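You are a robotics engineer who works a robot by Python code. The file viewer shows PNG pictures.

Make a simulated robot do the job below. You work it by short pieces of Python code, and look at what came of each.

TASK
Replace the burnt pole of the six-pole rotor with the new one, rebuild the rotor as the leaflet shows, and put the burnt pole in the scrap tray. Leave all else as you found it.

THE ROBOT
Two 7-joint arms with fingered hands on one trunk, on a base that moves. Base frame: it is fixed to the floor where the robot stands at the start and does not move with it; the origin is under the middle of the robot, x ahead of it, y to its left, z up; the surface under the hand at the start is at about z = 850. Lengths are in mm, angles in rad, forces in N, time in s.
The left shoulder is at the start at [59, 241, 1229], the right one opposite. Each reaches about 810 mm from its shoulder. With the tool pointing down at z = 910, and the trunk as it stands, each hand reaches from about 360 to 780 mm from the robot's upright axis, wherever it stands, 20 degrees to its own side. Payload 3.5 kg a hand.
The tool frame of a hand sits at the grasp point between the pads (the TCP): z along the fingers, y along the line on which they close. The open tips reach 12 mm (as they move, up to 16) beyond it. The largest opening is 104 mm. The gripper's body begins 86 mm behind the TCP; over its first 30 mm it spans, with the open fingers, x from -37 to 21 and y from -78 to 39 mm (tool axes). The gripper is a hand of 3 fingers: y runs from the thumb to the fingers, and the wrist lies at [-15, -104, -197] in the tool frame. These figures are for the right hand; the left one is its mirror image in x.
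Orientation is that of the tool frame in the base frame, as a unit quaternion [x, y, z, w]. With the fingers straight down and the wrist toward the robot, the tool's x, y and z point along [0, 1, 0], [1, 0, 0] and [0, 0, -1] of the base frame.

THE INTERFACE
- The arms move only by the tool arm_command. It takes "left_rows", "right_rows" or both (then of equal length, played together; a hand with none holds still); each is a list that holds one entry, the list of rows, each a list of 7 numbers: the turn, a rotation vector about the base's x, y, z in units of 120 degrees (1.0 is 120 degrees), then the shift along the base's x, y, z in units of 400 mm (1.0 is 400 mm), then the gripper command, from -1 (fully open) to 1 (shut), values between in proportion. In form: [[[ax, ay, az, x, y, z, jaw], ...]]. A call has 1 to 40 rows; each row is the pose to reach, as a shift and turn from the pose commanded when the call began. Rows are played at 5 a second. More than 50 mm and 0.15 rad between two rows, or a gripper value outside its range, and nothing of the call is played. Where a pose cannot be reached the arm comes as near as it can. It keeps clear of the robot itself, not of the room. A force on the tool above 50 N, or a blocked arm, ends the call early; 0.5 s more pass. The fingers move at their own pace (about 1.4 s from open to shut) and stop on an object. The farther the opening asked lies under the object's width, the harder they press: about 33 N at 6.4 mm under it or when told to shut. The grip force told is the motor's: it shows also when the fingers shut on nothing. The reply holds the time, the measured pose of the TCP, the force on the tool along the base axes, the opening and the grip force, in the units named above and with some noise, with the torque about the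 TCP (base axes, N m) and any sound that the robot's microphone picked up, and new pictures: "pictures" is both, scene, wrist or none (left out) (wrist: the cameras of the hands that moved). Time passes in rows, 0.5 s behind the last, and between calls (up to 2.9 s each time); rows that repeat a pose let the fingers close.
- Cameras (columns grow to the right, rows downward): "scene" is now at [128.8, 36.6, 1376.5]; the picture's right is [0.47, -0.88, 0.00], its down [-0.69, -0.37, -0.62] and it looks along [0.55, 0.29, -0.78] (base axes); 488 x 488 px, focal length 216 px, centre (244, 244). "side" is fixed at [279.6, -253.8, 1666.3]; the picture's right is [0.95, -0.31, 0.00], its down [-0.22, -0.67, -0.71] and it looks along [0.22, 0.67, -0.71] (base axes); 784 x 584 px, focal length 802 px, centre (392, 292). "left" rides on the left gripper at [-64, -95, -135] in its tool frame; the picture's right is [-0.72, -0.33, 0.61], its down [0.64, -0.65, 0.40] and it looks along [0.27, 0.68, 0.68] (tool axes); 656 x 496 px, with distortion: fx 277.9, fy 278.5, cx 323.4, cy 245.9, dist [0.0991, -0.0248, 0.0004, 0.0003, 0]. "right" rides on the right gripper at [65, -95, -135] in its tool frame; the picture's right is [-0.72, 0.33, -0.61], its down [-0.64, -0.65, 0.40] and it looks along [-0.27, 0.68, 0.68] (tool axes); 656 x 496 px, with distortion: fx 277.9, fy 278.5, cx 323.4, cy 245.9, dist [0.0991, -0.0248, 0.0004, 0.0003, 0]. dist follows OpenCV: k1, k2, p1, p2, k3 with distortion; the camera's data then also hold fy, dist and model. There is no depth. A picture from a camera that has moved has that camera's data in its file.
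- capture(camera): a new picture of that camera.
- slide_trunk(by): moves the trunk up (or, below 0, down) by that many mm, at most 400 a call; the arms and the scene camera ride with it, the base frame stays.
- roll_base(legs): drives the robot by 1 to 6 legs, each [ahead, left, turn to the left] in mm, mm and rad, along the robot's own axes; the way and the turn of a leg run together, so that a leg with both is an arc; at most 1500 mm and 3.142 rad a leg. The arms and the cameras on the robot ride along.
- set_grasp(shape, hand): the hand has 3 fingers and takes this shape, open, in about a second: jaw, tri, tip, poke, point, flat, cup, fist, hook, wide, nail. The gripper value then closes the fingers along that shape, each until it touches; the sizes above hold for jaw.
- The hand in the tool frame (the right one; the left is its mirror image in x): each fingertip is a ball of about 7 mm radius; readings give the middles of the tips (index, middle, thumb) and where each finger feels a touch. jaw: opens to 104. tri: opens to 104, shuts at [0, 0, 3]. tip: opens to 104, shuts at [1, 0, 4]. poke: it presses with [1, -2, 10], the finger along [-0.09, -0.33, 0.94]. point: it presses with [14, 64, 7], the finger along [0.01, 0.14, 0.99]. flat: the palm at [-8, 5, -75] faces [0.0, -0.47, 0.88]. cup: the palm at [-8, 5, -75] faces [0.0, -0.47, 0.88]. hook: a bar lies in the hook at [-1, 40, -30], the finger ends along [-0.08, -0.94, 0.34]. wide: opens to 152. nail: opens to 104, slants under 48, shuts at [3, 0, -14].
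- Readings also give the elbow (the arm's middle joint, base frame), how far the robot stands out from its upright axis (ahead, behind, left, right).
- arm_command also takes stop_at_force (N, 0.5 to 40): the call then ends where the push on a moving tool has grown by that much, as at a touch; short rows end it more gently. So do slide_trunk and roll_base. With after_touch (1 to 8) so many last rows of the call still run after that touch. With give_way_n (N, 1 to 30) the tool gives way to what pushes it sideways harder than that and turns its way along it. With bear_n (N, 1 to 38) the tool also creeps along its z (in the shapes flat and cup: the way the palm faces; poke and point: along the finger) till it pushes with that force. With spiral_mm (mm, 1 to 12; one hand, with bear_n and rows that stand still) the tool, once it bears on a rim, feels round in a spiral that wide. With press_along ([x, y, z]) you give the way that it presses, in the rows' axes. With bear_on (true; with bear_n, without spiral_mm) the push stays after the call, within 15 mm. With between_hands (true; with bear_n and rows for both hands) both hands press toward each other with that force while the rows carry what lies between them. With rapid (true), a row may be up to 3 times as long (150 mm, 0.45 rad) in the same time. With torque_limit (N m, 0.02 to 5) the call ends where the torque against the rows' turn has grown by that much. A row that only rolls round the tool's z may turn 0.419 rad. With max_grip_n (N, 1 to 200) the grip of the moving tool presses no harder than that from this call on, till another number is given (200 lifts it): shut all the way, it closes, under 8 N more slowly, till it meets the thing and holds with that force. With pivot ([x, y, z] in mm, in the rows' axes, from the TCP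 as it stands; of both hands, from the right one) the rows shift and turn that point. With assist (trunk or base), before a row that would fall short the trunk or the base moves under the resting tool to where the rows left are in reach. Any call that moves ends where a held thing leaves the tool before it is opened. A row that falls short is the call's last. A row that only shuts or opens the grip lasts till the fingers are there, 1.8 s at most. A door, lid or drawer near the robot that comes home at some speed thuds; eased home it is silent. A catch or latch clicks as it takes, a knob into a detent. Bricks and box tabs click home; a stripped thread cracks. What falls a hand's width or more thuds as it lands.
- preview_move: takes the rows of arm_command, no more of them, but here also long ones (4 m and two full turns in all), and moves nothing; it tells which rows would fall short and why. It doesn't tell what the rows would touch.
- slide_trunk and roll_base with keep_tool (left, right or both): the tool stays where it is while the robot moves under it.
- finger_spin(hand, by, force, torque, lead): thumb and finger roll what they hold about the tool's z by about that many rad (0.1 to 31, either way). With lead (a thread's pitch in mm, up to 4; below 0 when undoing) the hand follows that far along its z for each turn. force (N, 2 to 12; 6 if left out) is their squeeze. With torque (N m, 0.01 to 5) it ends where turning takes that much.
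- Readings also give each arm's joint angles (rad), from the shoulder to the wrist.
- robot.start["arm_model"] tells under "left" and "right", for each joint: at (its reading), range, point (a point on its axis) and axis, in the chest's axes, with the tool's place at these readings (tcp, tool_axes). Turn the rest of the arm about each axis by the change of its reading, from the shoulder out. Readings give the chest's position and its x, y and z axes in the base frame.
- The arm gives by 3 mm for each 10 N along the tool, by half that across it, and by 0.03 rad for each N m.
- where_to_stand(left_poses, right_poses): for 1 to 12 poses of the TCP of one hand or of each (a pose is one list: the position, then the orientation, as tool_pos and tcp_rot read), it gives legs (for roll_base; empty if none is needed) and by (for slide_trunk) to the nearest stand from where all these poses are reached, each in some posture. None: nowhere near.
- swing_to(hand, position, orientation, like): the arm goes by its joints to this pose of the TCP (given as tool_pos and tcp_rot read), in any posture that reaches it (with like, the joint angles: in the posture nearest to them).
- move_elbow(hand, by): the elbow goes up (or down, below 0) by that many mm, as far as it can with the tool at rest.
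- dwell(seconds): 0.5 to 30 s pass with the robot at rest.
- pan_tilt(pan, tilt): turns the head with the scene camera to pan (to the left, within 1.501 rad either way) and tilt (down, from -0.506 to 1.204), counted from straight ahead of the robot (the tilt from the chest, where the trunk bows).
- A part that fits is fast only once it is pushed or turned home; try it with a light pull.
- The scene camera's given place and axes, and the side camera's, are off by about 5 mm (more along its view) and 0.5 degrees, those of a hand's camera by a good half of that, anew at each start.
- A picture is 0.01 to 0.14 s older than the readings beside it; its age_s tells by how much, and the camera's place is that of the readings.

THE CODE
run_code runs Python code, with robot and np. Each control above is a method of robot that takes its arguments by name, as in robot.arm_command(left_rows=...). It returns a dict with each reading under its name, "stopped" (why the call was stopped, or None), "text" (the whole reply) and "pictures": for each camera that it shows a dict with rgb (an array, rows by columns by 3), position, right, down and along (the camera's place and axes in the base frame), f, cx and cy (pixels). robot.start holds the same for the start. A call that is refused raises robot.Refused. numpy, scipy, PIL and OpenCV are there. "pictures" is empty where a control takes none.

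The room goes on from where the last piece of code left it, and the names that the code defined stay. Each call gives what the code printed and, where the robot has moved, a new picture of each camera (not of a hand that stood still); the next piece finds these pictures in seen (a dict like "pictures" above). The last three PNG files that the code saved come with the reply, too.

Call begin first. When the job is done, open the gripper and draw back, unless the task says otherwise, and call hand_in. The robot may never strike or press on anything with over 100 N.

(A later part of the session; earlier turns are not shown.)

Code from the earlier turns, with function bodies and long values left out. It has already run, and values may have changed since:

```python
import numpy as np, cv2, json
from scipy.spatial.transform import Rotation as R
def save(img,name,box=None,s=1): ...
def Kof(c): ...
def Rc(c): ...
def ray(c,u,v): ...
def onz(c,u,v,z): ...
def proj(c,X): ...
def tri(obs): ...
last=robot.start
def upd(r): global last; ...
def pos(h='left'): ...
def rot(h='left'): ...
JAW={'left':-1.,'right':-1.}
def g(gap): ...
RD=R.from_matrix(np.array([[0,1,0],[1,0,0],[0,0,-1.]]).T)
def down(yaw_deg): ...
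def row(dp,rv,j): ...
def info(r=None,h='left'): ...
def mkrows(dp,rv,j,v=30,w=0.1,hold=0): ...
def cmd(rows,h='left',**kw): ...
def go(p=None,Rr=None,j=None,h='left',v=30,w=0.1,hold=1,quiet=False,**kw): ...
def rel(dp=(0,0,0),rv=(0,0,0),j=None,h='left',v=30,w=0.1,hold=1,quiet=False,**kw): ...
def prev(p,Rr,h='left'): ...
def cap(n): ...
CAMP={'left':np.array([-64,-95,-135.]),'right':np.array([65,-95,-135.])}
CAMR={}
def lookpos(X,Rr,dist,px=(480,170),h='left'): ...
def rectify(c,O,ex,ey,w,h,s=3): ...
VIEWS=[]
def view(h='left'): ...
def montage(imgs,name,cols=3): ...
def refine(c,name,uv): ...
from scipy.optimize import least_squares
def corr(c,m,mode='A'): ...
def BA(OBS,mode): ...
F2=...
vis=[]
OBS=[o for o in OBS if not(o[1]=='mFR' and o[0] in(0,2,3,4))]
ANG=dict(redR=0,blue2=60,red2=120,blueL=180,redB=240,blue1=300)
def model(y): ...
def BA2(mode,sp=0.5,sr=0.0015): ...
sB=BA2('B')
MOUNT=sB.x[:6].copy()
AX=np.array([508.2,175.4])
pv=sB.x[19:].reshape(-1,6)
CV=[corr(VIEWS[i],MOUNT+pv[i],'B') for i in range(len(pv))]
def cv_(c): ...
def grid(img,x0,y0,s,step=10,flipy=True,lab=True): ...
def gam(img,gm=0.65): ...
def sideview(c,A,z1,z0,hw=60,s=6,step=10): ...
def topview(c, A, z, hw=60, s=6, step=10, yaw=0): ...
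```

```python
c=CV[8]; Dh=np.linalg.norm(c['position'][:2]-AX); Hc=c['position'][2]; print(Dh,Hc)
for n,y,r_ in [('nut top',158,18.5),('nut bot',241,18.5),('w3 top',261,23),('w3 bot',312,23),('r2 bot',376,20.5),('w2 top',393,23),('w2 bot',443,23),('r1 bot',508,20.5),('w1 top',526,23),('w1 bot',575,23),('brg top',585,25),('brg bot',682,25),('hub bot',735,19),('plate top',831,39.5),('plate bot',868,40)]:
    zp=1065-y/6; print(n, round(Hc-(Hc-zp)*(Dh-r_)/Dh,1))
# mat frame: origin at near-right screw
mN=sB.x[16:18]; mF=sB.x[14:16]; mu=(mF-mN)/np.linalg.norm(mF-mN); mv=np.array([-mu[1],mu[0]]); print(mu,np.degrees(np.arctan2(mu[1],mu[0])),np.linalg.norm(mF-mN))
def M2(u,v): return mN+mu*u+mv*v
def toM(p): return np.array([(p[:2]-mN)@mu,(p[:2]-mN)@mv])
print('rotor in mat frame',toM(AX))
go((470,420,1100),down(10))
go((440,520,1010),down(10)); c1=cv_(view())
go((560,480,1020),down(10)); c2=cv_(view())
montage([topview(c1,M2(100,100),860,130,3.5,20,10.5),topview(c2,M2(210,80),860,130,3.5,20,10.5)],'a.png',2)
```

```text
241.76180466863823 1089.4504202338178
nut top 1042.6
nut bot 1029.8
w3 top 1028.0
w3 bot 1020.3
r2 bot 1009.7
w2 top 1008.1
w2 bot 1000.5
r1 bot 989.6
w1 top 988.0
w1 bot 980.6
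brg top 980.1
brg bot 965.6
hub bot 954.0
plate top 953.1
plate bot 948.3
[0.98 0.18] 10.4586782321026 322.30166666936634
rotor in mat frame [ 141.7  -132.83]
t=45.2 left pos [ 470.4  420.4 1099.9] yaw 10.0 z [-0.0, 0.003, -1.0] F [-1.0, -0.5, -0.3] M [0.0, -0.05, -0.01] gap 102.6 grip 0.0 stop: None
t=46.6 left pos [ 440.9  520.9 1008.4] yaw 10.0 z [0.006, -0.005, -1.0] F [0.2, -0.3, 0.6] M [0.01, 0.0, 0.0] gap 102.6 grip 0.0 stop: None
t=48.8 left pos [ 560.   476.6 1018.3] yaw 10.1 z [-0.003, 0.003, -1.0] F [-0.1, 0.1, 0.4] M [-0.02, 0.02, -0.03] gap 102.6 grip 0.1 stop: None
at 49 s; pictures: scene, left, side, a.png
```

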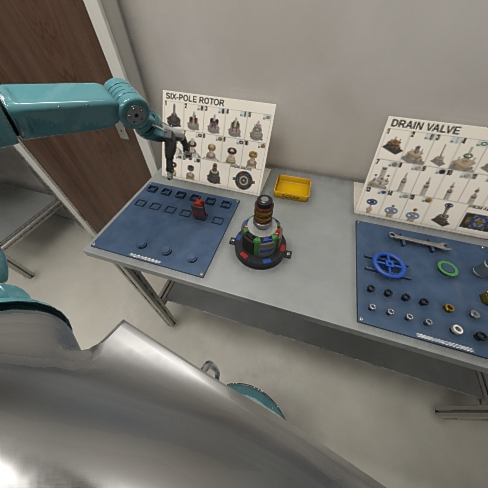

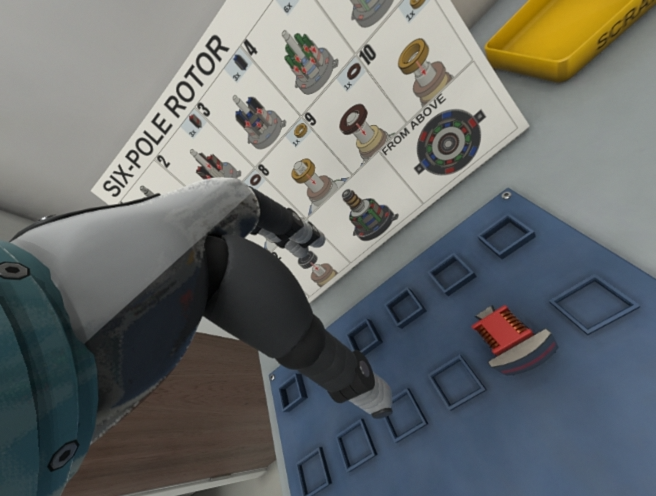

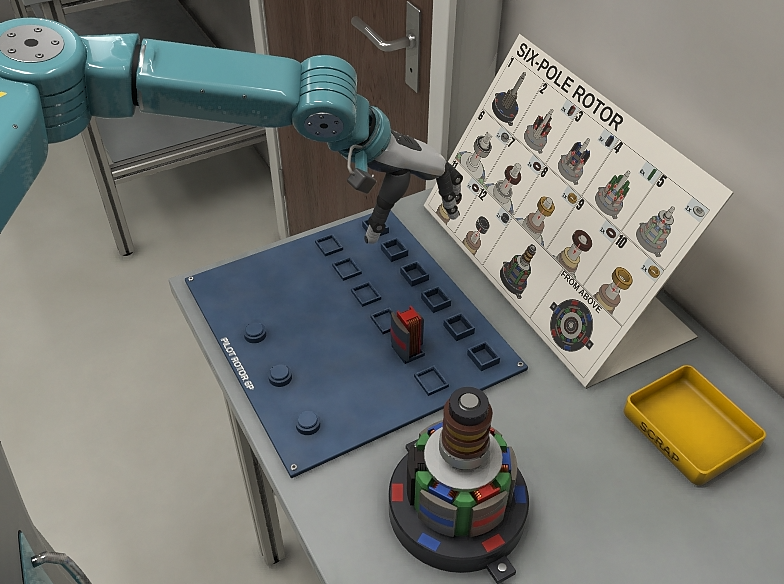

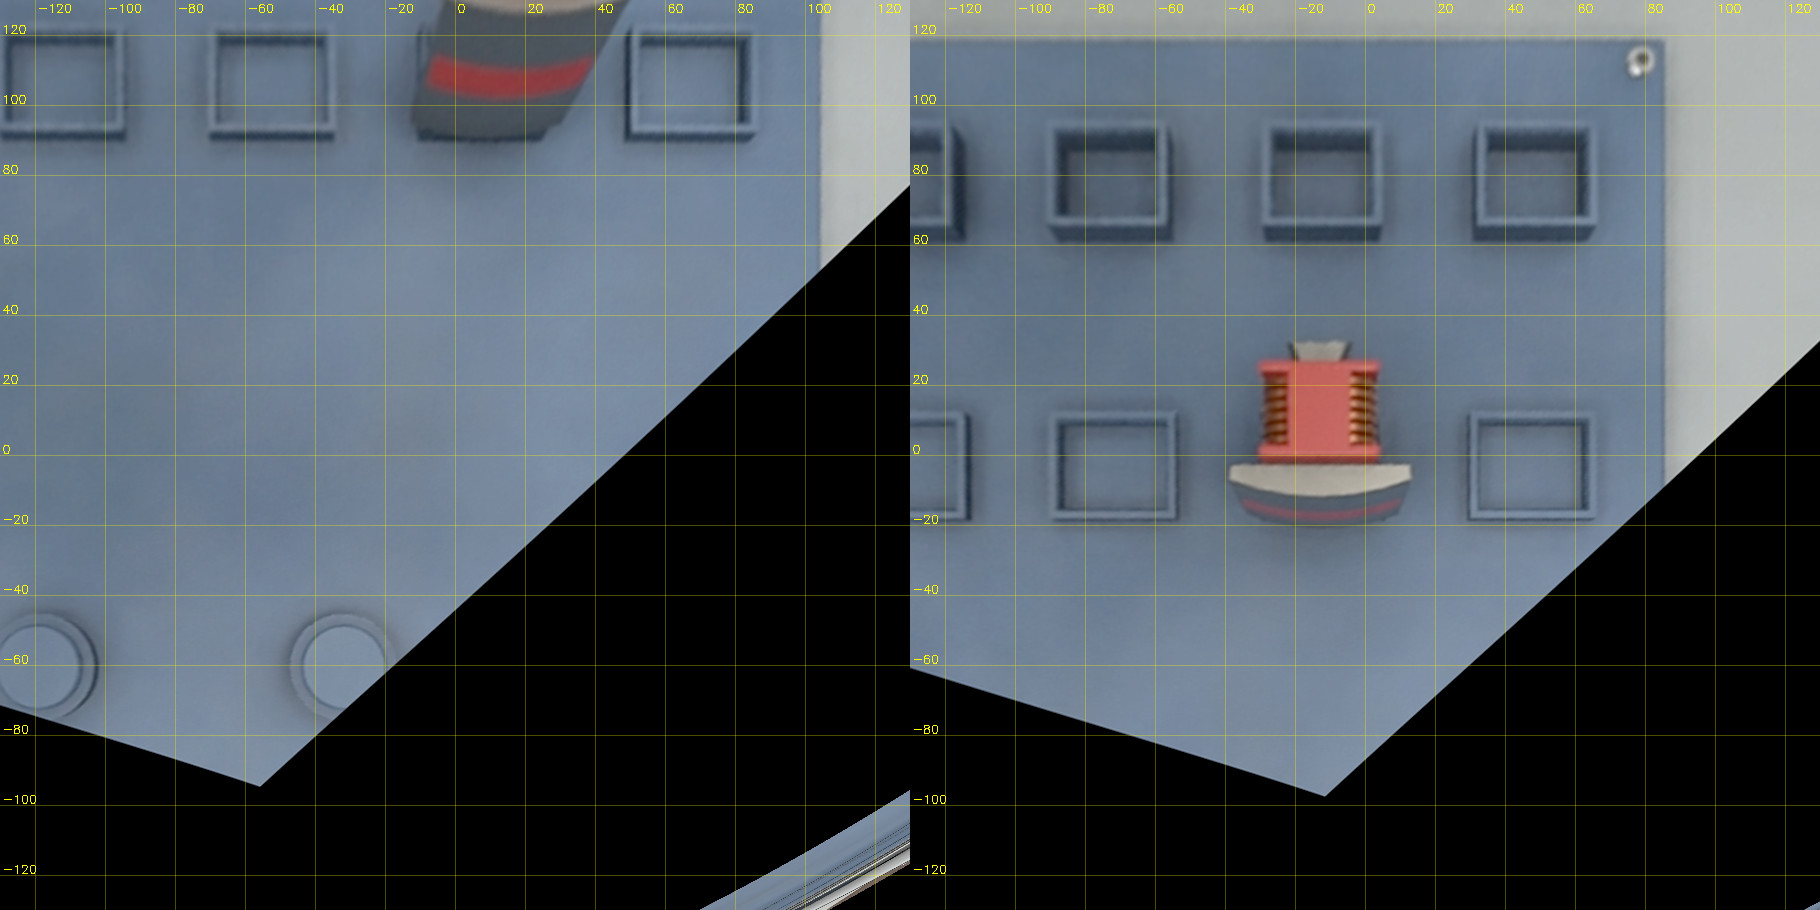

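```python
go((450,380,1100),down(10))
for sh in ('tip','nail','jaw','tri'):
    r=upd(robot.set_grasp(shape=sh,hand='left')); JAW['left']=-1
    print(sh)
    for gap in (70,52,40,24,10):
        r=rel(j=g(gap),hold=3,quiet=True); print('  ',gap,r['left_finger_gap'],r['left_fingertips'])
r=rel(j=g(48),hold=3,quiet=True)
print(r['text'])
```

```text
t=51.0 left pos [ 446.2  381.1 1103.2] yaw 10.1 z [-0.004, 0.001, -1.0] F [0.1, -0.1, 0.3] M [0.0, -0.01, 0.0] gap 102.6 grip 0.0 stop: None
tip
   70 70.1 [[-0.2, 41.5, 4.2], [9.1, -4.5, -47.2], [-0.2, -43.3, 3.6]]
   52 51.0 [[-0.2, 33.2, 3.9], [9.1, -4.5, -47.2], [-0.2, -33.6, 3.1]]
   40 37.5 [[-1.1, 27.4, 4.2], [9.1, -4.5, -47.2], [-0.7, -27.6, 2.8]]
   24 23.8 [[-0.3, 19.1, 3.4], [8.7, -3.2, -47.0], [-0.3, -19.1, 2.9]]
   10 10.2 [[-1.1, 10.4, 4.1], [9.0, -4.0, -47.9], [0.1, -12.2, 3.2]]
nail
   70 70.3 [[0.6, 42.3, 2.0], [8.6, -3.5, -46.8], [0.1, -43.1, 1.8]]
   52 52.4 [[0.3, 33.1, -11.3], [9.0, -3.6, -46.8], [-0.9, -34.1, -12.6]]
   40 41.4 [[-1.1, 26.6, -13.8], [9.0, -3.6, -46.8], [-0.9, -27.5, -16.1]]
   24 24.1 [[-2.7, 19.3, -13.7], [9.0, -3.6, -46.8], [-2.6, -20.1, -15.0]]
   10 9.9 [[-2.5, 12.0, -13.4], [9.0, -3.6, -46.8], [-3.6, -12.6, -14.7]]
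jaw
   70 70.3 [[-6.2, 42.2, 4.0], [10.9, 42.6, 4.0], [0.4, -43.2, 3.1]]
   52 50.8 [[-5.8, 32.2, 4.1], [10.6, 33.3, 3.7], [-1.4, -33.4, 3.9]]
   40 40.4 [[-5.6, 26.7, 3.6], [11.5, 26.8, 4.6], [0.2, -27.3, 3.7]]
   24 22.9 [[-7.1, 19.2, 3.2], [10.6, 18.6, 3.6], [0.0, -20.1, 2.4]]
   10 9.6 [[-5.6, 10.7, 2.9], [10.8, 12.2, 4.3], [-0.4, -10.5, 2.3]]
tri
   70 71.2 [[-7.9, 42.2, 4.1], [8.8, 42.8, 4.3], [0.1, -42.2, 3.1]]
   52 51.7 [[-7.8, 32.8, 4.4], [9.1, 32.9, 4.1], [0.8, -34.6, 3.1]]
   40 40.3 [[-8.8, 26.9, 4.8], [9.2, 26.6, 3.8], [-0.6, -28.0, 2.5]]
   24 23.8 [[-9.6, 18.7, 4.6], [8.7, 19.3, 3.9], [0.3, -20.1, 3.4]]
   10 9.9 [[-9.0, 11.6, 3.9], [9.2, 11.8, 3.4], [1.2, -12.6, 3.5]]
t: 88.9
left_tool_pos: [446.4, 381.1, 1103.4]
left_tcp_rot: [0.643, 0.766, -0.002, -0.002]
left_force: [0.3, -0.5, -0.7]
left_mean force: [-0.15, 0.0, 0.05]
left_moment: [-0.01, 0.0, -0.02]
left_finger_gap: 46.2
left_grip_force: 0.0
left_shape: tri
left_fingertips: [[-9.2, 31.2, 4.0], [9.5, 31.4, 4.0], [-0.4, -31.7, 3.8]]
left_joint angles: [2.222, 1.452, -1.909, 2.162, 1.236, -1.3, 0.922]
left_elbow: [118.7, 537.1, 1261.5]
right_tool_pos: [430.6, -259.5, 1128.9]
right_tcp_rot: [0.707, 0.707, 0.0, 0.0]
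right_force: [-0.6, 0.0, -0.2]
right_mean force: [-0.07, 0.07, -0.07]
right_moment: [-0.01, -0.01, 0.01]
right_finger_gap: 103.6
right_grip_force: 0.0
right_shape: jaw
right_fingertips: [[5.7, 58.1, 2.4], [-11.3, 59.1, 3.4], [-0.1, -59.2, 1.8]]
right_joint angles: [1.506, 1.145, -1.002, 2.316, -1.927, 1.635, -2.075]
right_elbow: [202.2, -506.6, 1229.1]
left joints allow a turn about the tool's z of: [3.491, -2.443]
trunk travel left (down, up): [-328.0, 426.0]
robot x, y, heading: [3.6, 2.8, 0.002]
stands out: [512.0, 240.0, 603.0, 575.0]
chest position: [37.0, 0.2, 1237.1]
chest axes: [[0.9946, 0.0, -0.1038], [0.0, 1.0, 0.0], [0.1038, 0.0, 0.9946]]
head pan, tilt: [0.49, 0.901]
at 89 s; pictures: scene, left, side
```

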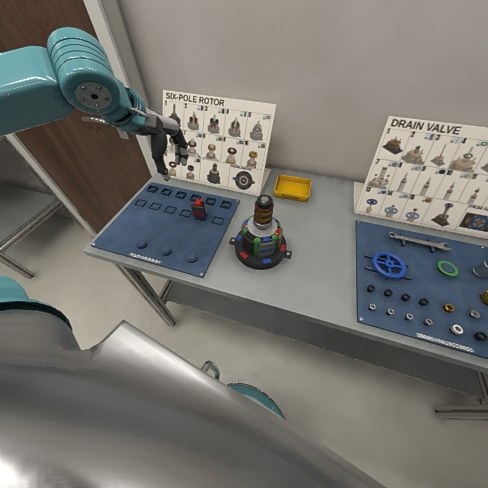

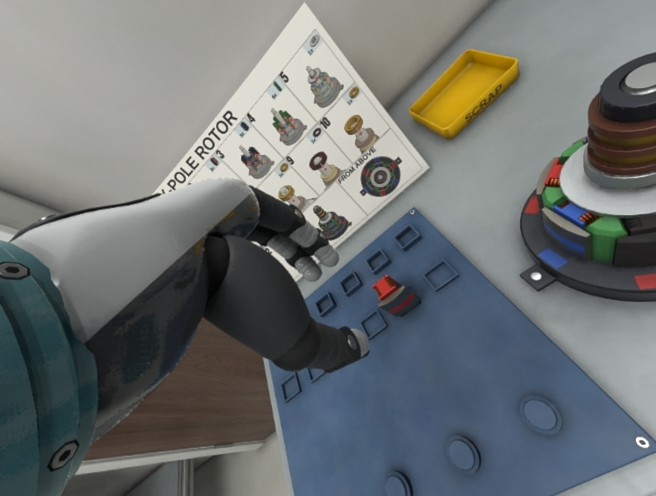

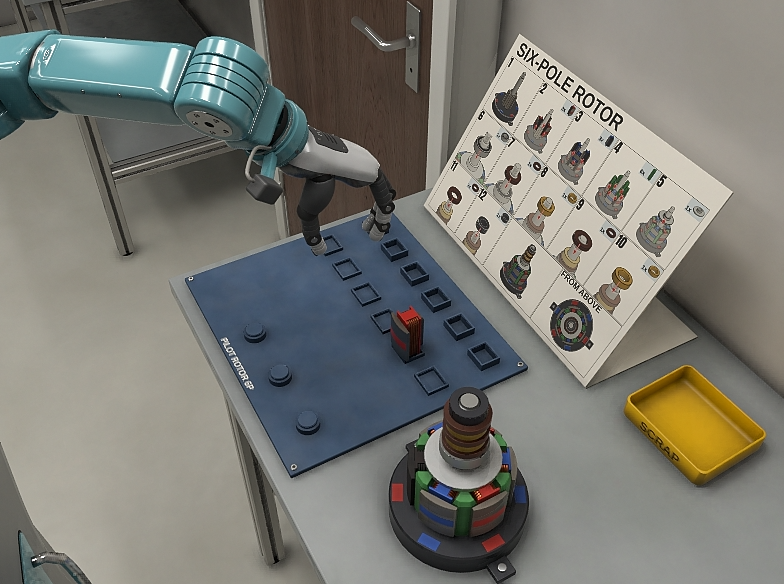

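```python
def orient(yaw,pitch=0,roll=0): return R.from_euler('z',yaw,degrees=True)*R.from_euler('y',-pitch,degrees=True)*R.from_euler('x',roll,degrees=True)*RD
Ro=orient(68,40); po=lookpos([508,175,1005],Ro,245,(200,170),'right'); print(po, po+Ro.apply(CAMP['right']),po+Ro.apply([-15,-104,-197]))
print(prev(po+[-20,-110,60],Ro,'right'))
r=go(po+[-20,-110,60],Ro,j=g(5),h='right')
print(prev(po,Ro,'right'))
r=go(po,Ro,h='right',v=20); print(last['right_elbow'],last['right_joint angles'])
```

```text
[ 584.82   62.02 1001.42] [ 464.81  -62.84 1044.87] [ 521.45 -134.87 1085.49]
every row is in reach
right fingertips at the last pose, as now bent (base frame): [[576.0, -3.0, 1098.0], [592.0, -8.0, 1098.0], [548.0, -89.0, 1023.0]]
t=93.6 right pos [ 563.8  -46.2 1064.4] yaw 67.9 z [0.241, 0.598, -0.764] F [-0.2, -0.1, 0.3] M [0.02, -0.01, 0.01] gap 4.7 grip 0.3 stop: None
every row is in reach
right fingertips at the last pose, as now bent (base frame): [[583.0, 72.0, 1003.0], [599.0, 65.0, 1003.0], [583.0, 55.0, 991.0]]
t=95.5 right pos [582.3  60.7 999.2] yaw 67.8 z [0.239, 0.598, -0.765] F [-0.4, 0.2, -0.1] M [-0.01, -0.02, 0.03] gap 4.7 grip 0.0 stop: None
[349.3, -311.5, 1217.7] [1.674, 0.332, -2.11, 1.304, -2.15, -0.377, -2.499]
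at 95 s; pictures: scene, right, side
```

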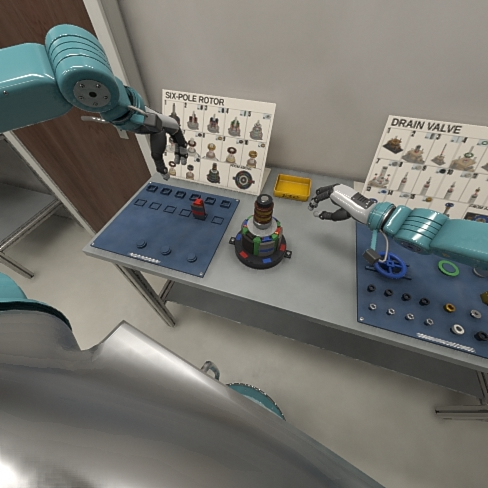

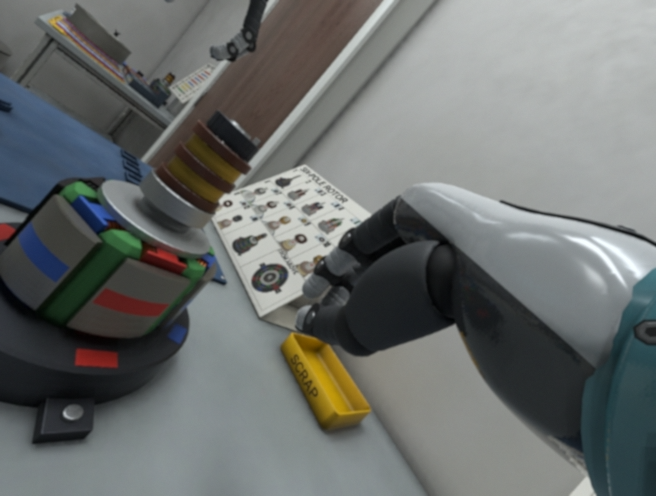

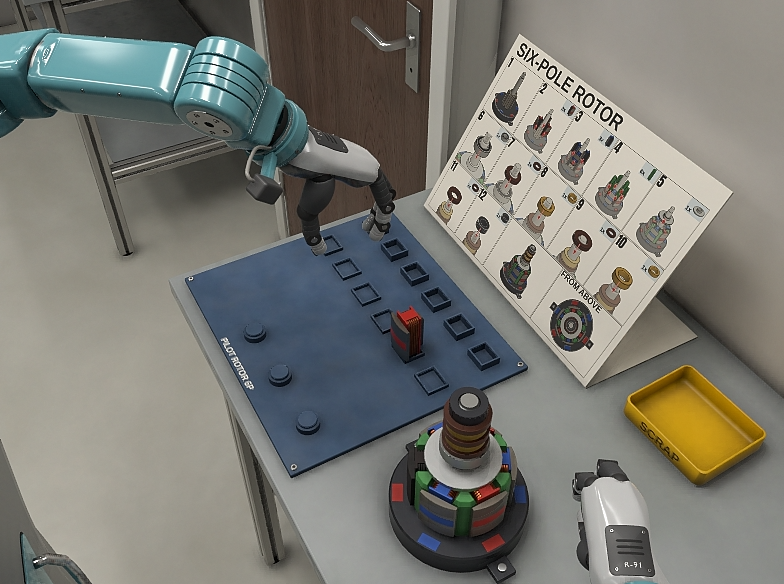

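```python
def fine(p,Rr,h='left',tol=0.4,atol=0.004,n=4,verbose=False,j=None):
    for k in range(n):
        dp=np.array(p,float)-pos(h); rv=(Rr*rot(h).inv()).as_rotvec()
        if verbose: print('   err',dp,np.degrees(rv))
        if np.linalg.norm(dp)<tol and np.linalg.norm(rv)<atol: break
        rel(dp,rv,h=h,hold=1,quiet=True,j=j)
    info(last,h)
YW=-10
go((508.2,260,1100),down(YW),j=g(62))
go((508.2,175.4,1100),down(YW))
go((508.2,175.4,1065),down(YW),v=12)
fine((508.2,175.4,1065),down(YW),verbose=True)
def rview():
    c=dict(robot.capture(camera='right')['pictures']['right']); c['tp']=pos('right'); c['tq']=np.array(last['right_tcp_rot']); c['h']='right'; return corr(c,MR,'B')
MR=np.zeros(6)
cr=rview()
save(sideview(cr,AX,1110,940,75,6),'a.png')
```

```text
t=97.0 left pos [ 511.3  261.3 1096.9] yaw -9.7 z [0.003, -0.003, -1.0] F [0.1, 0.7, -0.3] M [-0.04, 0.0, 0.04] gap 60.6 grip 0.0 stop: None
t=98.2 left pos [ 507.5  175.3 1101.6] yaw -10.1 z [0.003, -0.003, -1.0] F [0.1, -0.5, -0.6] M [0.01, -0.05, -0.02] gap 60.6 grip 0.0 stop: None
t=99.5 left pos [ 507.6  177.6 1064.4] yaw -10.1 z [-0.003, 0.003, -1.0] F [0.1, 0.2, 0.9] M [-0.04, 0.02, 0.01] gap 60.6 grip 0.0 stop: None
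   err [ 0.6 -2.2  0.6] [-0.18 -0.15  0.14]
   err [-0.3 -0.5 -1.7] [ 0.16 -0.01  0.07]
   err [0.4 1.7 2.4] [0.25 0.06 0.07]
   err [-0.4 -0.5  1.6] [-0.18 -0.15  0.07]
t=102.0 left pos [ 508.3  175.1 1066.5] yaw -10.1 z [-0.003, 0.003, -1.0] F [-0.2, -0.1, -0.8] M [0.01, 0.01, 0.03] gap 60.6 grip 0.0 stop: None
at 102 s; pictures: scene, left, side, a.png
```

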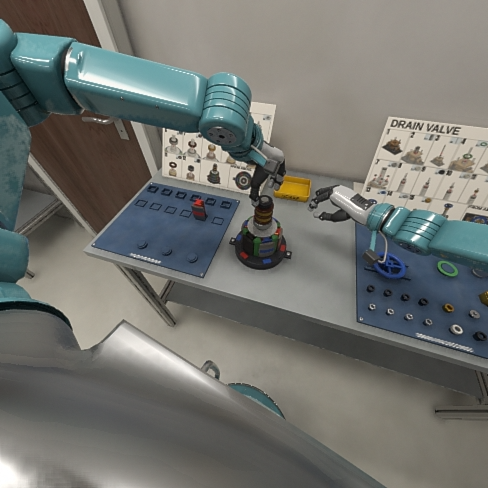

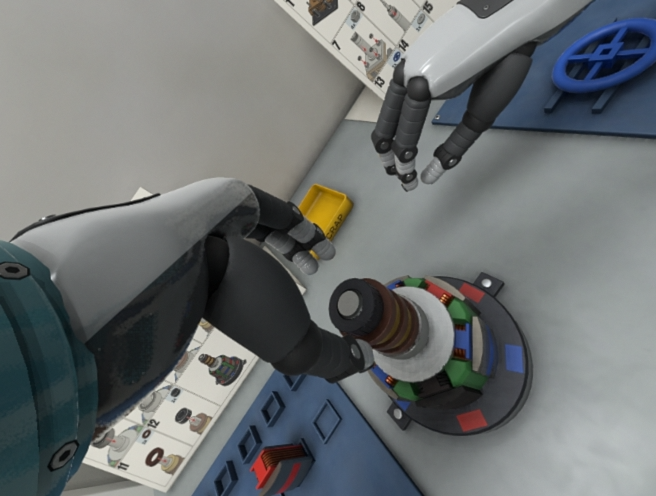

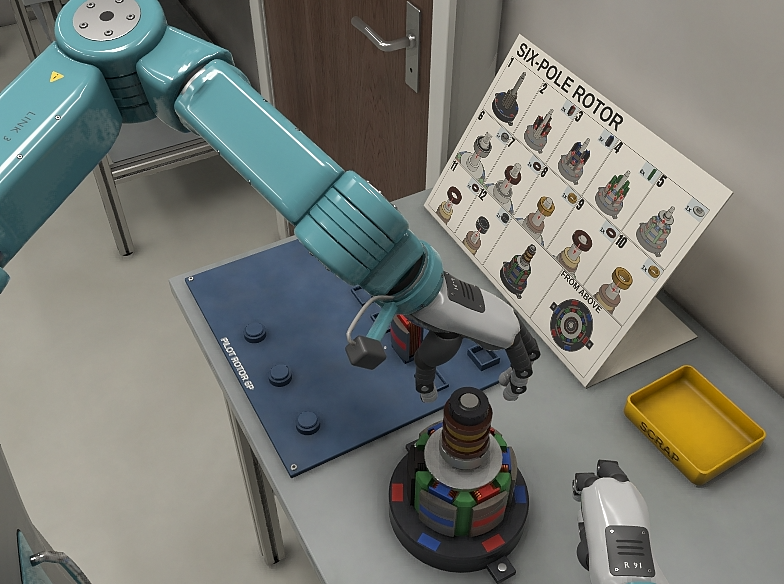

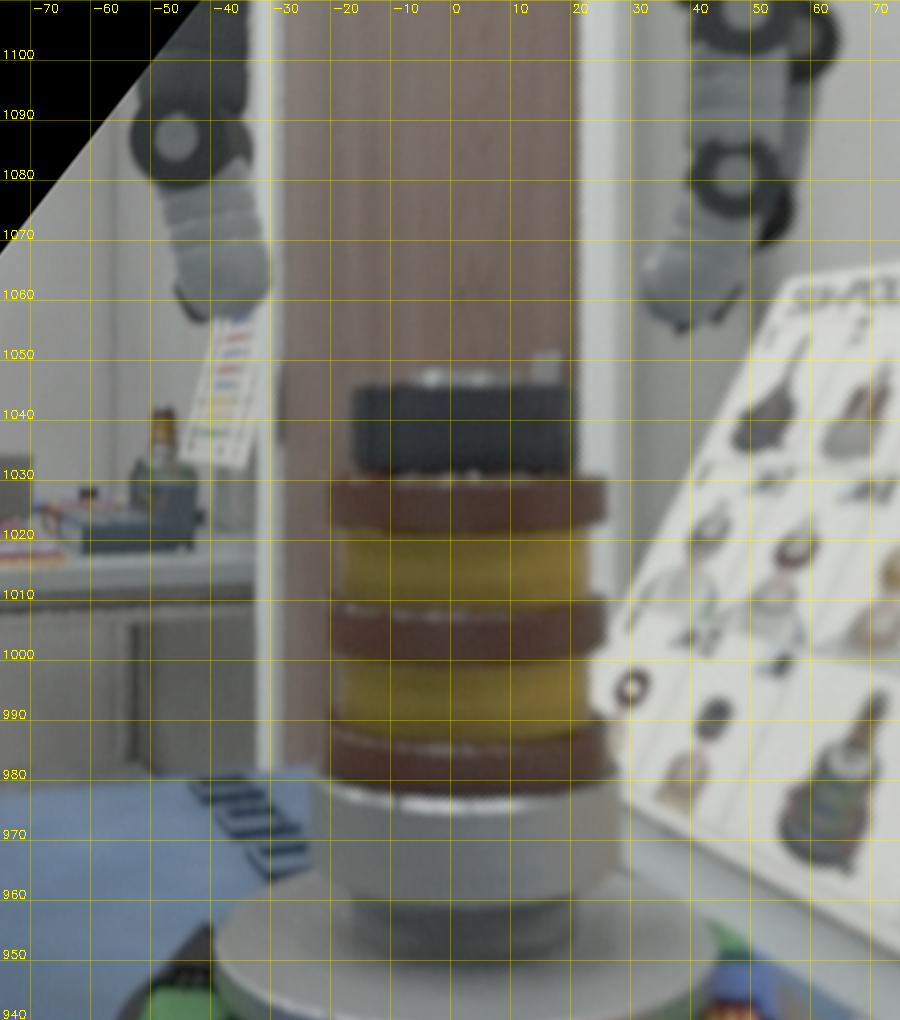

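```python
XM=model(sB.x[6:19])
def lview():
    c=dict(robot.capture(camera='left')['pictures']['left']); c['tp']=pos(); c['tq']=np.array(last['left_tcp_rot']); c['h']='left'; return corr(c,MOUNT,'B')
def vis_tcp(c,names=('top','blue1','redB','lugR','lugL')):
    ob={n:refine(c,n,proj(c,XM[n])[0]+.5)[0] for n in names}
    T=R.from_quat(c['tq'])
    def res(x):
        d=dict(c); Q=R.from_rotvec(x[3:]); d['position']=c['tp']+x[:3]+Q.apply(c['position']-c['tp']); d['right'],d['down'],d['along']=(Q.as_matrix()@Rc(c)).T
        return np.concatenate([proj(d,XM[n])[0]-p for n,p in ob.items()]+[x[3:]/0.003*0.2])
    s=least_squares(res,np.zeros(6),x_scale=[1,1,1,.003,.003,.003]); return c['tp']+s.x[:3],np.degrees(s.x[3:]),np.sqrt(2*s.cost/len(ob)/2)
for d in [(0,0,0),(0,0,0),(0,0,1),(0,0,1),(0,0,1),(0,0,-1),(0,0,-1),(0,0,-1),(1,0,0),(1,0,0),(-1,0,0),(-1,0,0),(0,1,0),(0,1,0),(0,-1,0),(0,-1,0)]:
    r=rel(d,hold=1,quiet=True); p1=pos(); c=lview(); v=vis_tcp(c); upd(robot.dwell(seconds=1)); c0=robot.capture(camera='left')['pictures']['left']
    print(d,p1,pos(),'cam->',c0['position']-rot().apply(CAMP['left']),'vis',v[0],v[1],round(v[2],2),last['chest position'])
```

```text
(0, 0, 0) [ 508.5  175.2 1066.3] [ 508.5  175.1 1066.2] cam-> [ 507.68  174.82 1067.09] vis [ 507.18  175.76 1066.76] [0.02 0.05 0.02] 0.1 [36.4, 0.0, 1237.5]
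(0, 0, 0) [ 508.5  175.1 1066.3] [ 508.5  175.1 1066.2] cam-> [ 507.68  174.82 1067.09] vis [ 507.19  175.73 1066.63] [0.02 0.07 0.03] 0.1 [36.4, 0.0, 1237.5]
(0, 0, 1) [ 508.6  175.  1068.2] [ 508.6  175.  1068.1] cam-> [ 508.58  174.62 1066.89] vis [ 507.76  174.87 1067.56] [ 0.01 -0.04  0.04] 0.08 [36.4, 0.0, 1237.5]
(0, 0, 1) [ 507.3  174.1 1068. ] [ 507.3  174.1 1067.9] cam-> [ 508.98  174.02 1067.89] vis [ 507.55  174.76 1068.7 ] [0.03 0.08 0.02] 0.08 [36.4, 0.0, 1237.5]
(0, 0, 1) [ 507.8  174.4 1069.7] [ 507.8  174.4 1069.6] cam-> [ 508.48  174.32 1069.89] vis [ 507.49  174.77 1069.73] [0.03 0.06 0.03] 0.11 [36.4, 0.0, 1237.5]
(0, 0, -1) [ 507.7  175.1 1068.2] [ 507.7  175.1 1068.2] cam-> [ 509.48  174.52 1068.69] vis [ 507.52  174.82 1068.73] [0.04 0.05 0.01] 0.08 [36.4, 0.0, 1237.5]
(0, 0, -1) [ 507.7  175.  1068.2] [ 507.7  175.  1068.2] cam-> [ 509.48  174.52 1068.59] vis [ 507.52  174.8  1068.74] [0.04 0.06 0.01] 0.08 [36.4, 0.0, 1237.5]
(0, 0, -1) [ 507.8  174.8 1067.7] [ 507.7  174.7 1067.8] cam-> [ 508.78  175.42 1066.29] vis [ 507.59  174.86 1066.73] [0.05 0.05 0.04] 0.08 [36.4, 0.0, 1237.5]
(1, 0, 0) [ 507.8  174.8 1067.3] [ 507.8  174.8 1067.2] cam-> [ 509.18  175.02 1066.49] vis [ 508.53  175.25 1066.69] [0.02 0.08 0.01] 0.08 [36.4, 0.0, 1237.5]
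(1, 0, 0) [ 507.8  174.8 1067.2] [ 507.8  174.8 1067.2] cam-> [ 509.18  175.02 1066.59] vis [ 508.47  175.28 1066.66] [0.03 0.08 0.01] 0.08 [36.4, 0.0, 1237.5]
(-1, 0, 0) [ 508.6  174.3 1067.8] [ 508.7  174.4 1067.8] cam-> [ 509.48  174.52 1067.69] vis [ 508.33  175.16 1067.7 ] [0.03 0.07 0.03] 0.09 [36.4, 0.0, 1237.5]
(-1, 0, 0) [ 507.6  176.8 1067.9] [ 507.7  176.8 1067.9] cam-> [ 509.68  175.32 1067.49] vis [ 507.86  176.12 1067.6 ] [ 0.05  0.06 -0.  ] 0.08 [36.4, 0.0, 1237.5]
(0, 1, 0) [ 507.9  176.8 1068.3] [ 507.9  176.8 1068.3] cam-> [ 507.08  176.62 1067.89] vis [ 507.18  177.24 1067.65] [0.04 0.05 0.03] 0.08 [36.4, 0.0, 1237.5]
(0, 1, 0) [ 507.9  176.8 1068.3] [ 507.9  176.8 1068.3] cam-> [ 506.98  176.62 1067.79] vis [ 507.11  177.37 1067.69] [0.04 0.04 0.03] 0.08 [36.4, 0.0, 1237.5]
(0, -1, 0) [ 507.7  175.8 1065.4] [ 507.7  175.8 1065.5] cam-> [ 508.98  176.52 1066.99] vis [ 507.67  176.58 1066.06] [ 0.03  0.07 -0.  ] 0.09 [36.4, 0.0, 1237.5]
(0, -1, 0) [ 508.9  177.  1066.5] [ 508.8  176.9 1066.4] cam-> [ 508.78  175.42 1065.09] vis [ 508.2   175.71 1066.27] [0.03 0.06 0.01] 0.09 [36.4, 0.0, 1237.5]
at 126 s; pictures: scene, side
```

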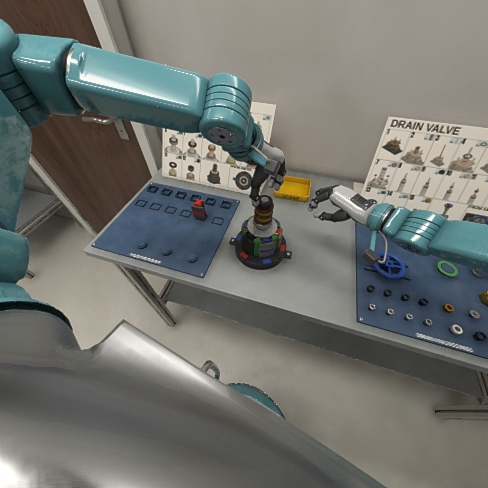

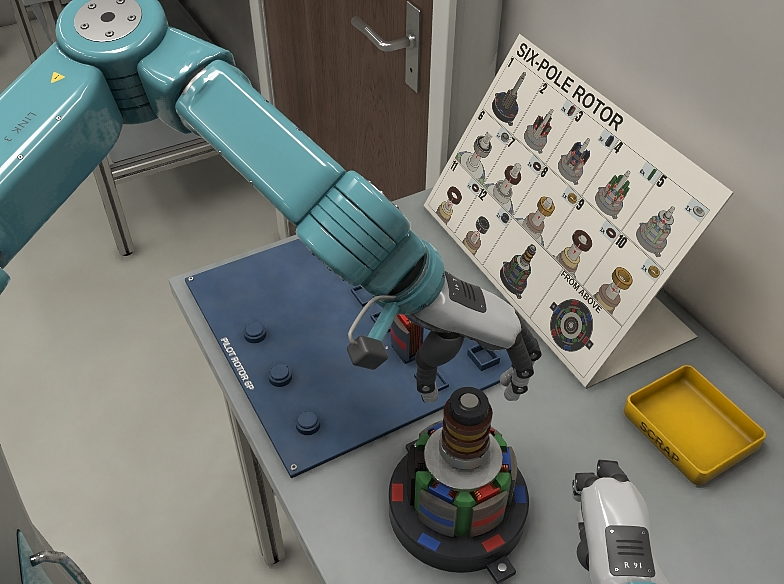

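```python
fw=down(YW).apply([0,1,0])
p=np.r_[AX,1068]+fw*38
go(p,down(YW),v=15)
r=rel((0,0,-20),v=1.5,hold=0,stop_at_force=1.5); print(r['text'][:900])
r=upd(robot.dwell(seconds=1)); info(r); print(r['left_mean force'],r['left_fingertips'])
cr=rview(); c=lview()
save(sideview(cr,AX,1090,1010,60,8),'a.png'); save(c,'b.png')
print(vis_tcp(c,('blue1','redB','lugR','lugL','redR')))
```

```text
t=127.3 left pos [ 544.8  167.4 1068.8] yaw -9.7 z [-0.0, -0.003, -1.0] F [0.5, -0.1, 0.2] M [0.02, 0.04, 0.04] gap 60.6 grip 0.1 stop: None
t=129.5 left pos [ 544.3  167.5 1058.5] yaw -9.7 z [-0.0, -0.003, -1.0] F [-0.6, 0.0, 0.5] M [0.01, -0.03, -0.03] gap 62.4 grip 0.1 stop: stopped in row 9 (left hand): the force on the tool changed by as much as was asked; the commanded pose now lies on the row's line, as far along as the tool got
t: 129.5
left_tool_pos: [544.3, 167.5, 1058.5]
left_tcp_rot: [0.764, 0.645, -0.001, 0.001]
left_force: [-0.6, 0.0, 0.5]
left_moment: [0.01, -0.03, -0.03]
left_finger_gap: 62.4
left_grip_force: 0.1
left_shape: tri
left_fingertips: [[-9.2, 37.8, 3.8], [9.3, 37.1, 4.0], [0.2, -38.8, 2.2]]
left_joint angles: [2.042, 0.745, -1.965, 1.876, 1.203, -1.0, 1.121]
left_elbow: [284.6, 425.1, 1310.2]
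right_tool_pos: [582.3, 60.6, 999.1]
right_tcp_rot: [0.179, 0.922, 0.336, 0.064]
right_force: [0.4, -1.2, 0.2]
right_moment: [-0.02, 0.0, -0.02]
right_finger_gap: 4.7
right_grip_force: 0.1
right_shape: jaw
right_fingertips: [[6.5, 9.7, 3.8], [-10.5, 9.8, 3.6], [0.6, -9.7, 2.7]]
right_joint angles: [1.672, 0.332, -2.11, 1.3, -2.15, -0.379, -2.501]
right_elbow: [351.0, -313.1, 1217.6]
left joints allow a turn about the tool's z of: [2.269, -2.618]
trunk travel left (down, up): [-330.0, 424.0]
robot x, y, h
t=130.5 left pos [ 544.3  167.6 1058.6] yaw -9.7 z [-0.0, -0.003, -1.0] F [-0.2, -0.1, 0.2] M [-0.02, 0.01, -0.01] gap 62.6 grip 0.0 stop: None
[-0.32, 0.13, 0.28] [[-9.2, 37.8, 3.8], [9.3, 37.1, 4.0], [0.2, -38.8, 2.2]]
(array([ 544.5 ,  168.43, 1059.54]), array([-0.12,  0.07,  0.09]), np.float64(0.13493167670113432))
at 131 s; pictures: scene, left, side, a.png, b.png
```

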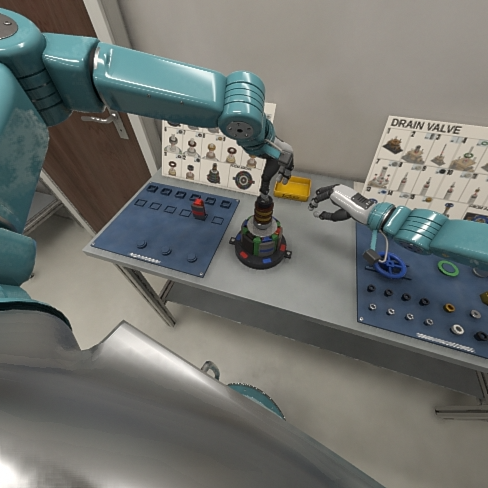

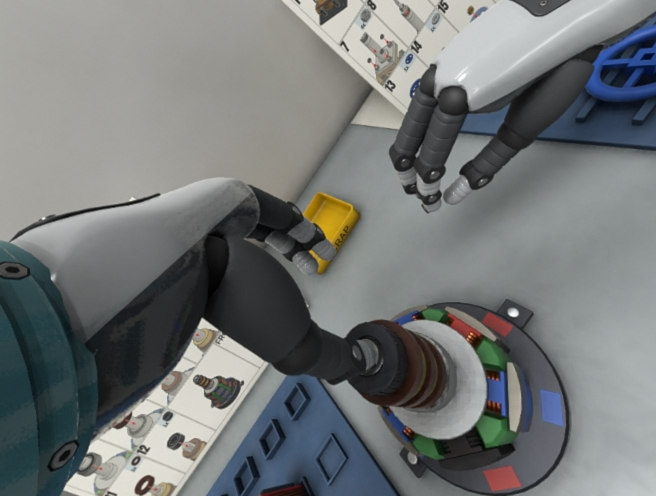

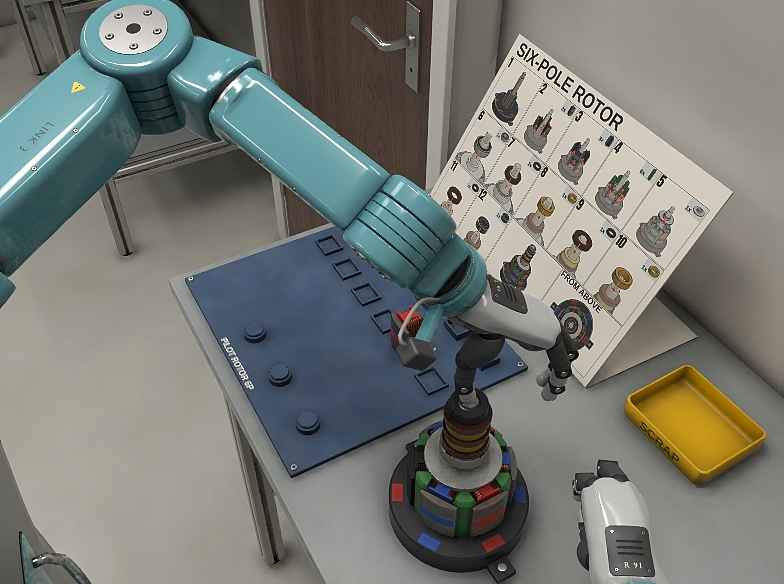

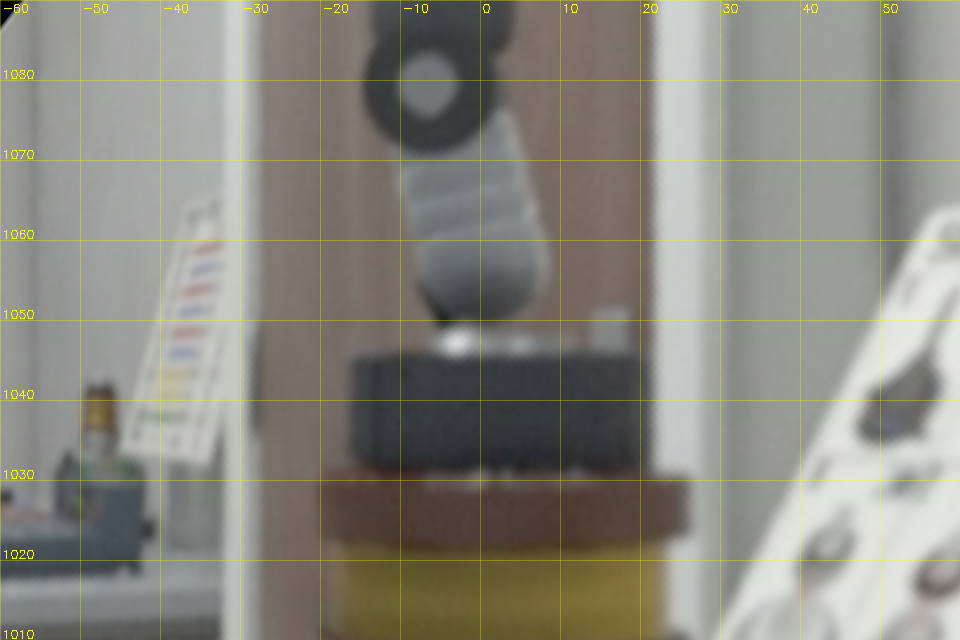

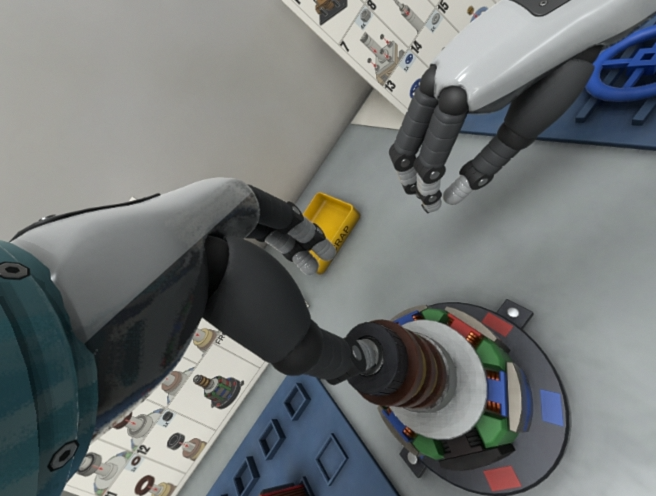

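```python
def BA3(sp=0.6,sr=0.002):
    nv=11
    def res(x,full=False):
        X=model(x[6:19]); pv=x[19:].reshape(-1,6)
        cs={i:corr(VIEWS[i],x[:6]+pv[i],'B') for i in range(nv)}
        e=[(proj(cs[i],X[n])[0]-p)*(0.5 if n[0] in'ml' else 1) for i,n,p in OBS]
        if full: return np.array(e)
        return np.concatenate(e+[x[:3]/4*0.2,x[3:6]/0.006*0.2,(pv/np.r_[sp,sp,sp,sr,sr,sr]*0.2).ravel(),[(x[13]-1048.4)/0.6*0.2]])
    s=least_squares(res,sB.x,x_scale='jac')
    print('cost',s.cost,'rms',np.sqrt((res(s.x,True)**2).mean()),'mount',s.x[:3],np.degrees(s.x[3:6]),'\n',s.x[6:19],np.degrees(s.x[8])); return s
s3=BA3(); MOUNT=s3.x[:6].copy(); XM=model(s3.x[6:19]); AX=s3.x[6:8].copy(); pv=s3.x[19:].reshape(-1,6)
CV=[corr(VIEWS[i],MOUNT+pv[i],'B') for i in range(11)]+[cv_(v) for v in VIEWS[11:]]
print('cam in tool',CAMP['left']+CAMR['left']@MOUNT[:3])
mN=s3.x[16:18].copy(); mF=s3.x[14:16].copy(); mu=(mF-mN)/np.linalg.norm(mF-mN); mv=np.array([-mu[1],mu[0]])
rel((0,0,12),v=6)
go(np.r_[AX,1068],down(YW),v=15)
v=vis_tcp(lview()); print(v)
rel(np.r_[AX,1043]-v[0],v=8)
c=lview(); cr=rview(); print(vis_tcp(c,('top','blue1','redB','lugR','redR')))
save(sideview(cr,AX,1090,1000,60,8),'a.png')
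```

```text
cost 1.318666715401508 rms 0.12161305784209386 mount [-0.04  0.36 -5.03] [-0.42 -0.5  -0.1 ] 
 [ 508.19  175.31   -1.39   67.78  881.72   87.58  862.56 1048.07  661.15  338.93  344.59  279.82  863.09] -79.35497099039567
cam in tool [ -66.3   -99.27 -137.98]
t=131.4 left pos [ 544.9  166.9 1070.1] yaw -9.7 z [-0.0, -0.003, -1.0] F [-0.2, 0.0, -0.4] M [0.04, 0.0, 0.0] gap 62.6 grip 0.0 stop: None
t=132.5 left pos [ 507.1  174.8 1071.1] yaw -10.1 z [0.0, 0.0, -1.0] F [0.3, -0.6, -1.0] M [0.0, -0.03, 0.02] gap 62.6 grip 0.1 stop: None
(array([ 507.7 ,  175.77, 1069.42]), array([ 0.11, -0.01,  0.11]), np.float64(0.08561515657307836))
t=134.0 left pos [ 508.3  174.2 1044.2] yaw -10.1 z [-0.003, 0.0, -1.0] F [-0.2, 0.6, 0.4] M [0.04, -0.02, 0.01] gap 62.6 grip 0.2 stop: None
(array([ 508.34,  175.2 , 1043.96]), array([ 0.17, -0.08,  0.13]), np.float64(0.14062826342108958))
at 134 s; pictures: scene, left, side, a.png
```

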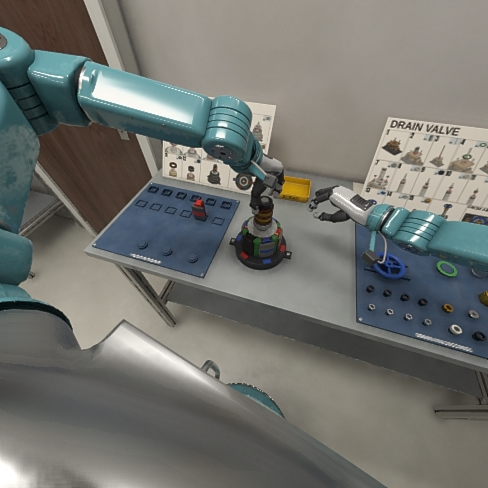

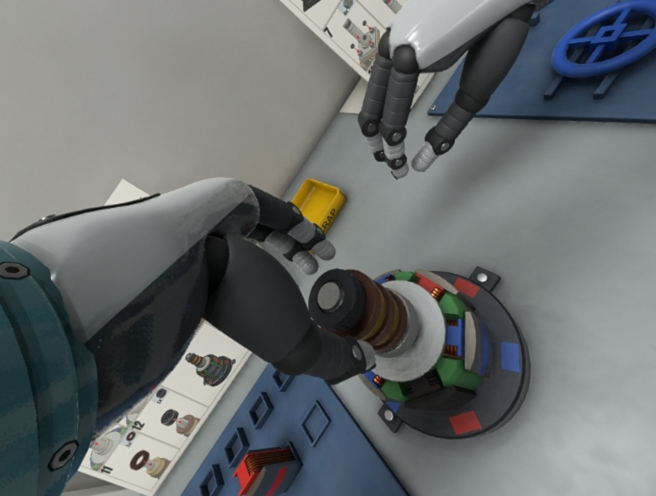

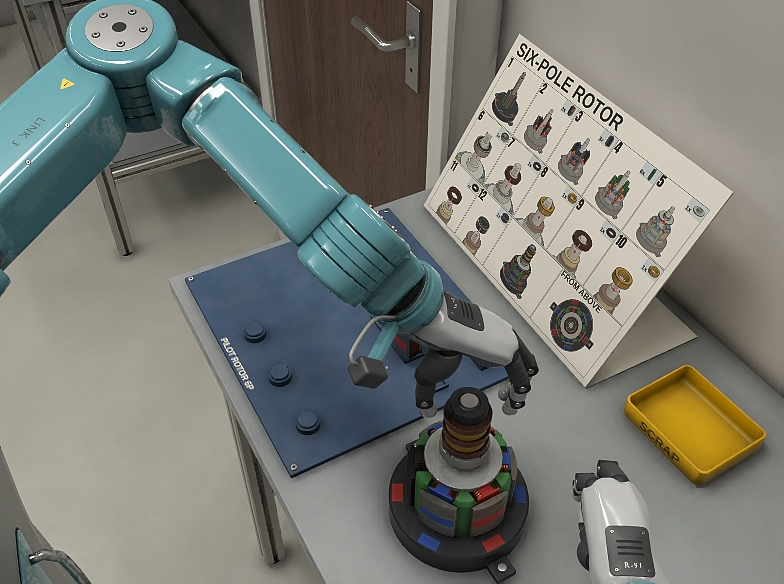

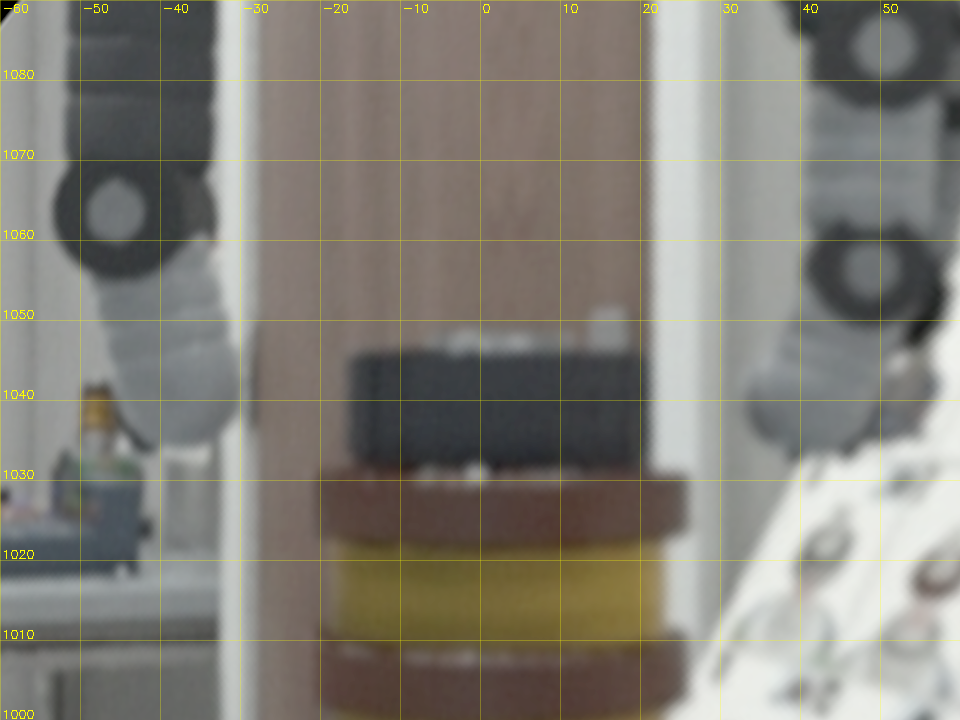

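```python
rel((0,0,-1.5),quiet=True)
r=rel(j=g(25),hold=5,max_grip_n=12); print(r['text'][:520])
cr=rview(); a=sideview(cr,AX,1080,1000,50,8)
r=rel((0,0,6),v=0.75,hold=2,stop_at_force=5); print(r['text'][:520])
cr=rview(); montage([a,sideview(cr,AX,1080,1000,50,8)],'a.png',2)
```

```text
t=136.6 left pos [ 510.1  176.  1041.8] yaw -10.1 z [0.003, -0.0, -1.0] F [2.4, -0.7, 0.7] M [-0.02, -0.07, -0.01] gap 34.4 grip 8.4 stop: None
t: 136.6
left_tool_pos: [510.1, 176.0, 1041.8]
left_tcp_rot: [0.767, 0.642, 0.001, 0.001]
left_force: [2.4, -0.7, 0.7]
left_mean force: [1.04, -0.32, 0.05]
left_moment: [-0.02, -0.07, -0.01]
left_finger_gap: 34.4
left_grip_force: 8.4
left_shape: tri
left_fingertips: [[-7.7, 21.4, 3.7], [9.4, 23.1, 3.2], [0.4, -25.2, 2.9]]
left_touch: [[-6.4, 17.0, 4.0], [5.3, 21.8, 11.8], [-0.8, -19.4, 3.0]]
left_joint angles: [2.005, 0.824, -1.979, 2.039, 1.08, -1.028, 1.223]
left_elbow: [269.9, 442.2, 1304.6]
right_tool_pos: [582
t=138.3 left pos [ 509.2  175.8 1042.6] yaw -10.0 z [0.003, -0.0, -1.0] F [-1.2, -0.8, -0.6] M [0.03, -0.07, 0.01] gap 34.4 grip 8.1 stop: stopped in row 6 (left hand): the force on the tool changed by as much as was asked; the commanded pose now lies on the row's line, as far along as the tool got
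t: 138.3
left_tool_pos: [509.2, 175.8, 1042.6]
left_tcp_rot: [0.766, 0.643, 0.001, 0.001]
left_force: [-1.2, -0.8, -0.6]
left_moment: [0.03, -0.07, 0.01]
left_finger_gap: 34.4
left_grip_force: 8.1
left_shape: tri
left_fingertips: [[-8.1, 21.6, 3.3], [9.4, 23.1, 3.2], [-1.2, -25.9, 2.2]]
left_touch: [[-7.1, 15.7, 3.1], [5.0, 20.6, 11.0], [-0.5, -20.0, 2.7]]
left_joint angles: [2.004, 0.826, -1.976, 2.035, 1.082, -1.028, 1.22]
left_elbow: [269.9, 442.2, 1304.6]
right_tool_pos: [582.5, 60.5, 999.1]
right_tcp_rot: [0.1
at 138 s; pictures: scene, left, side, a.png
```

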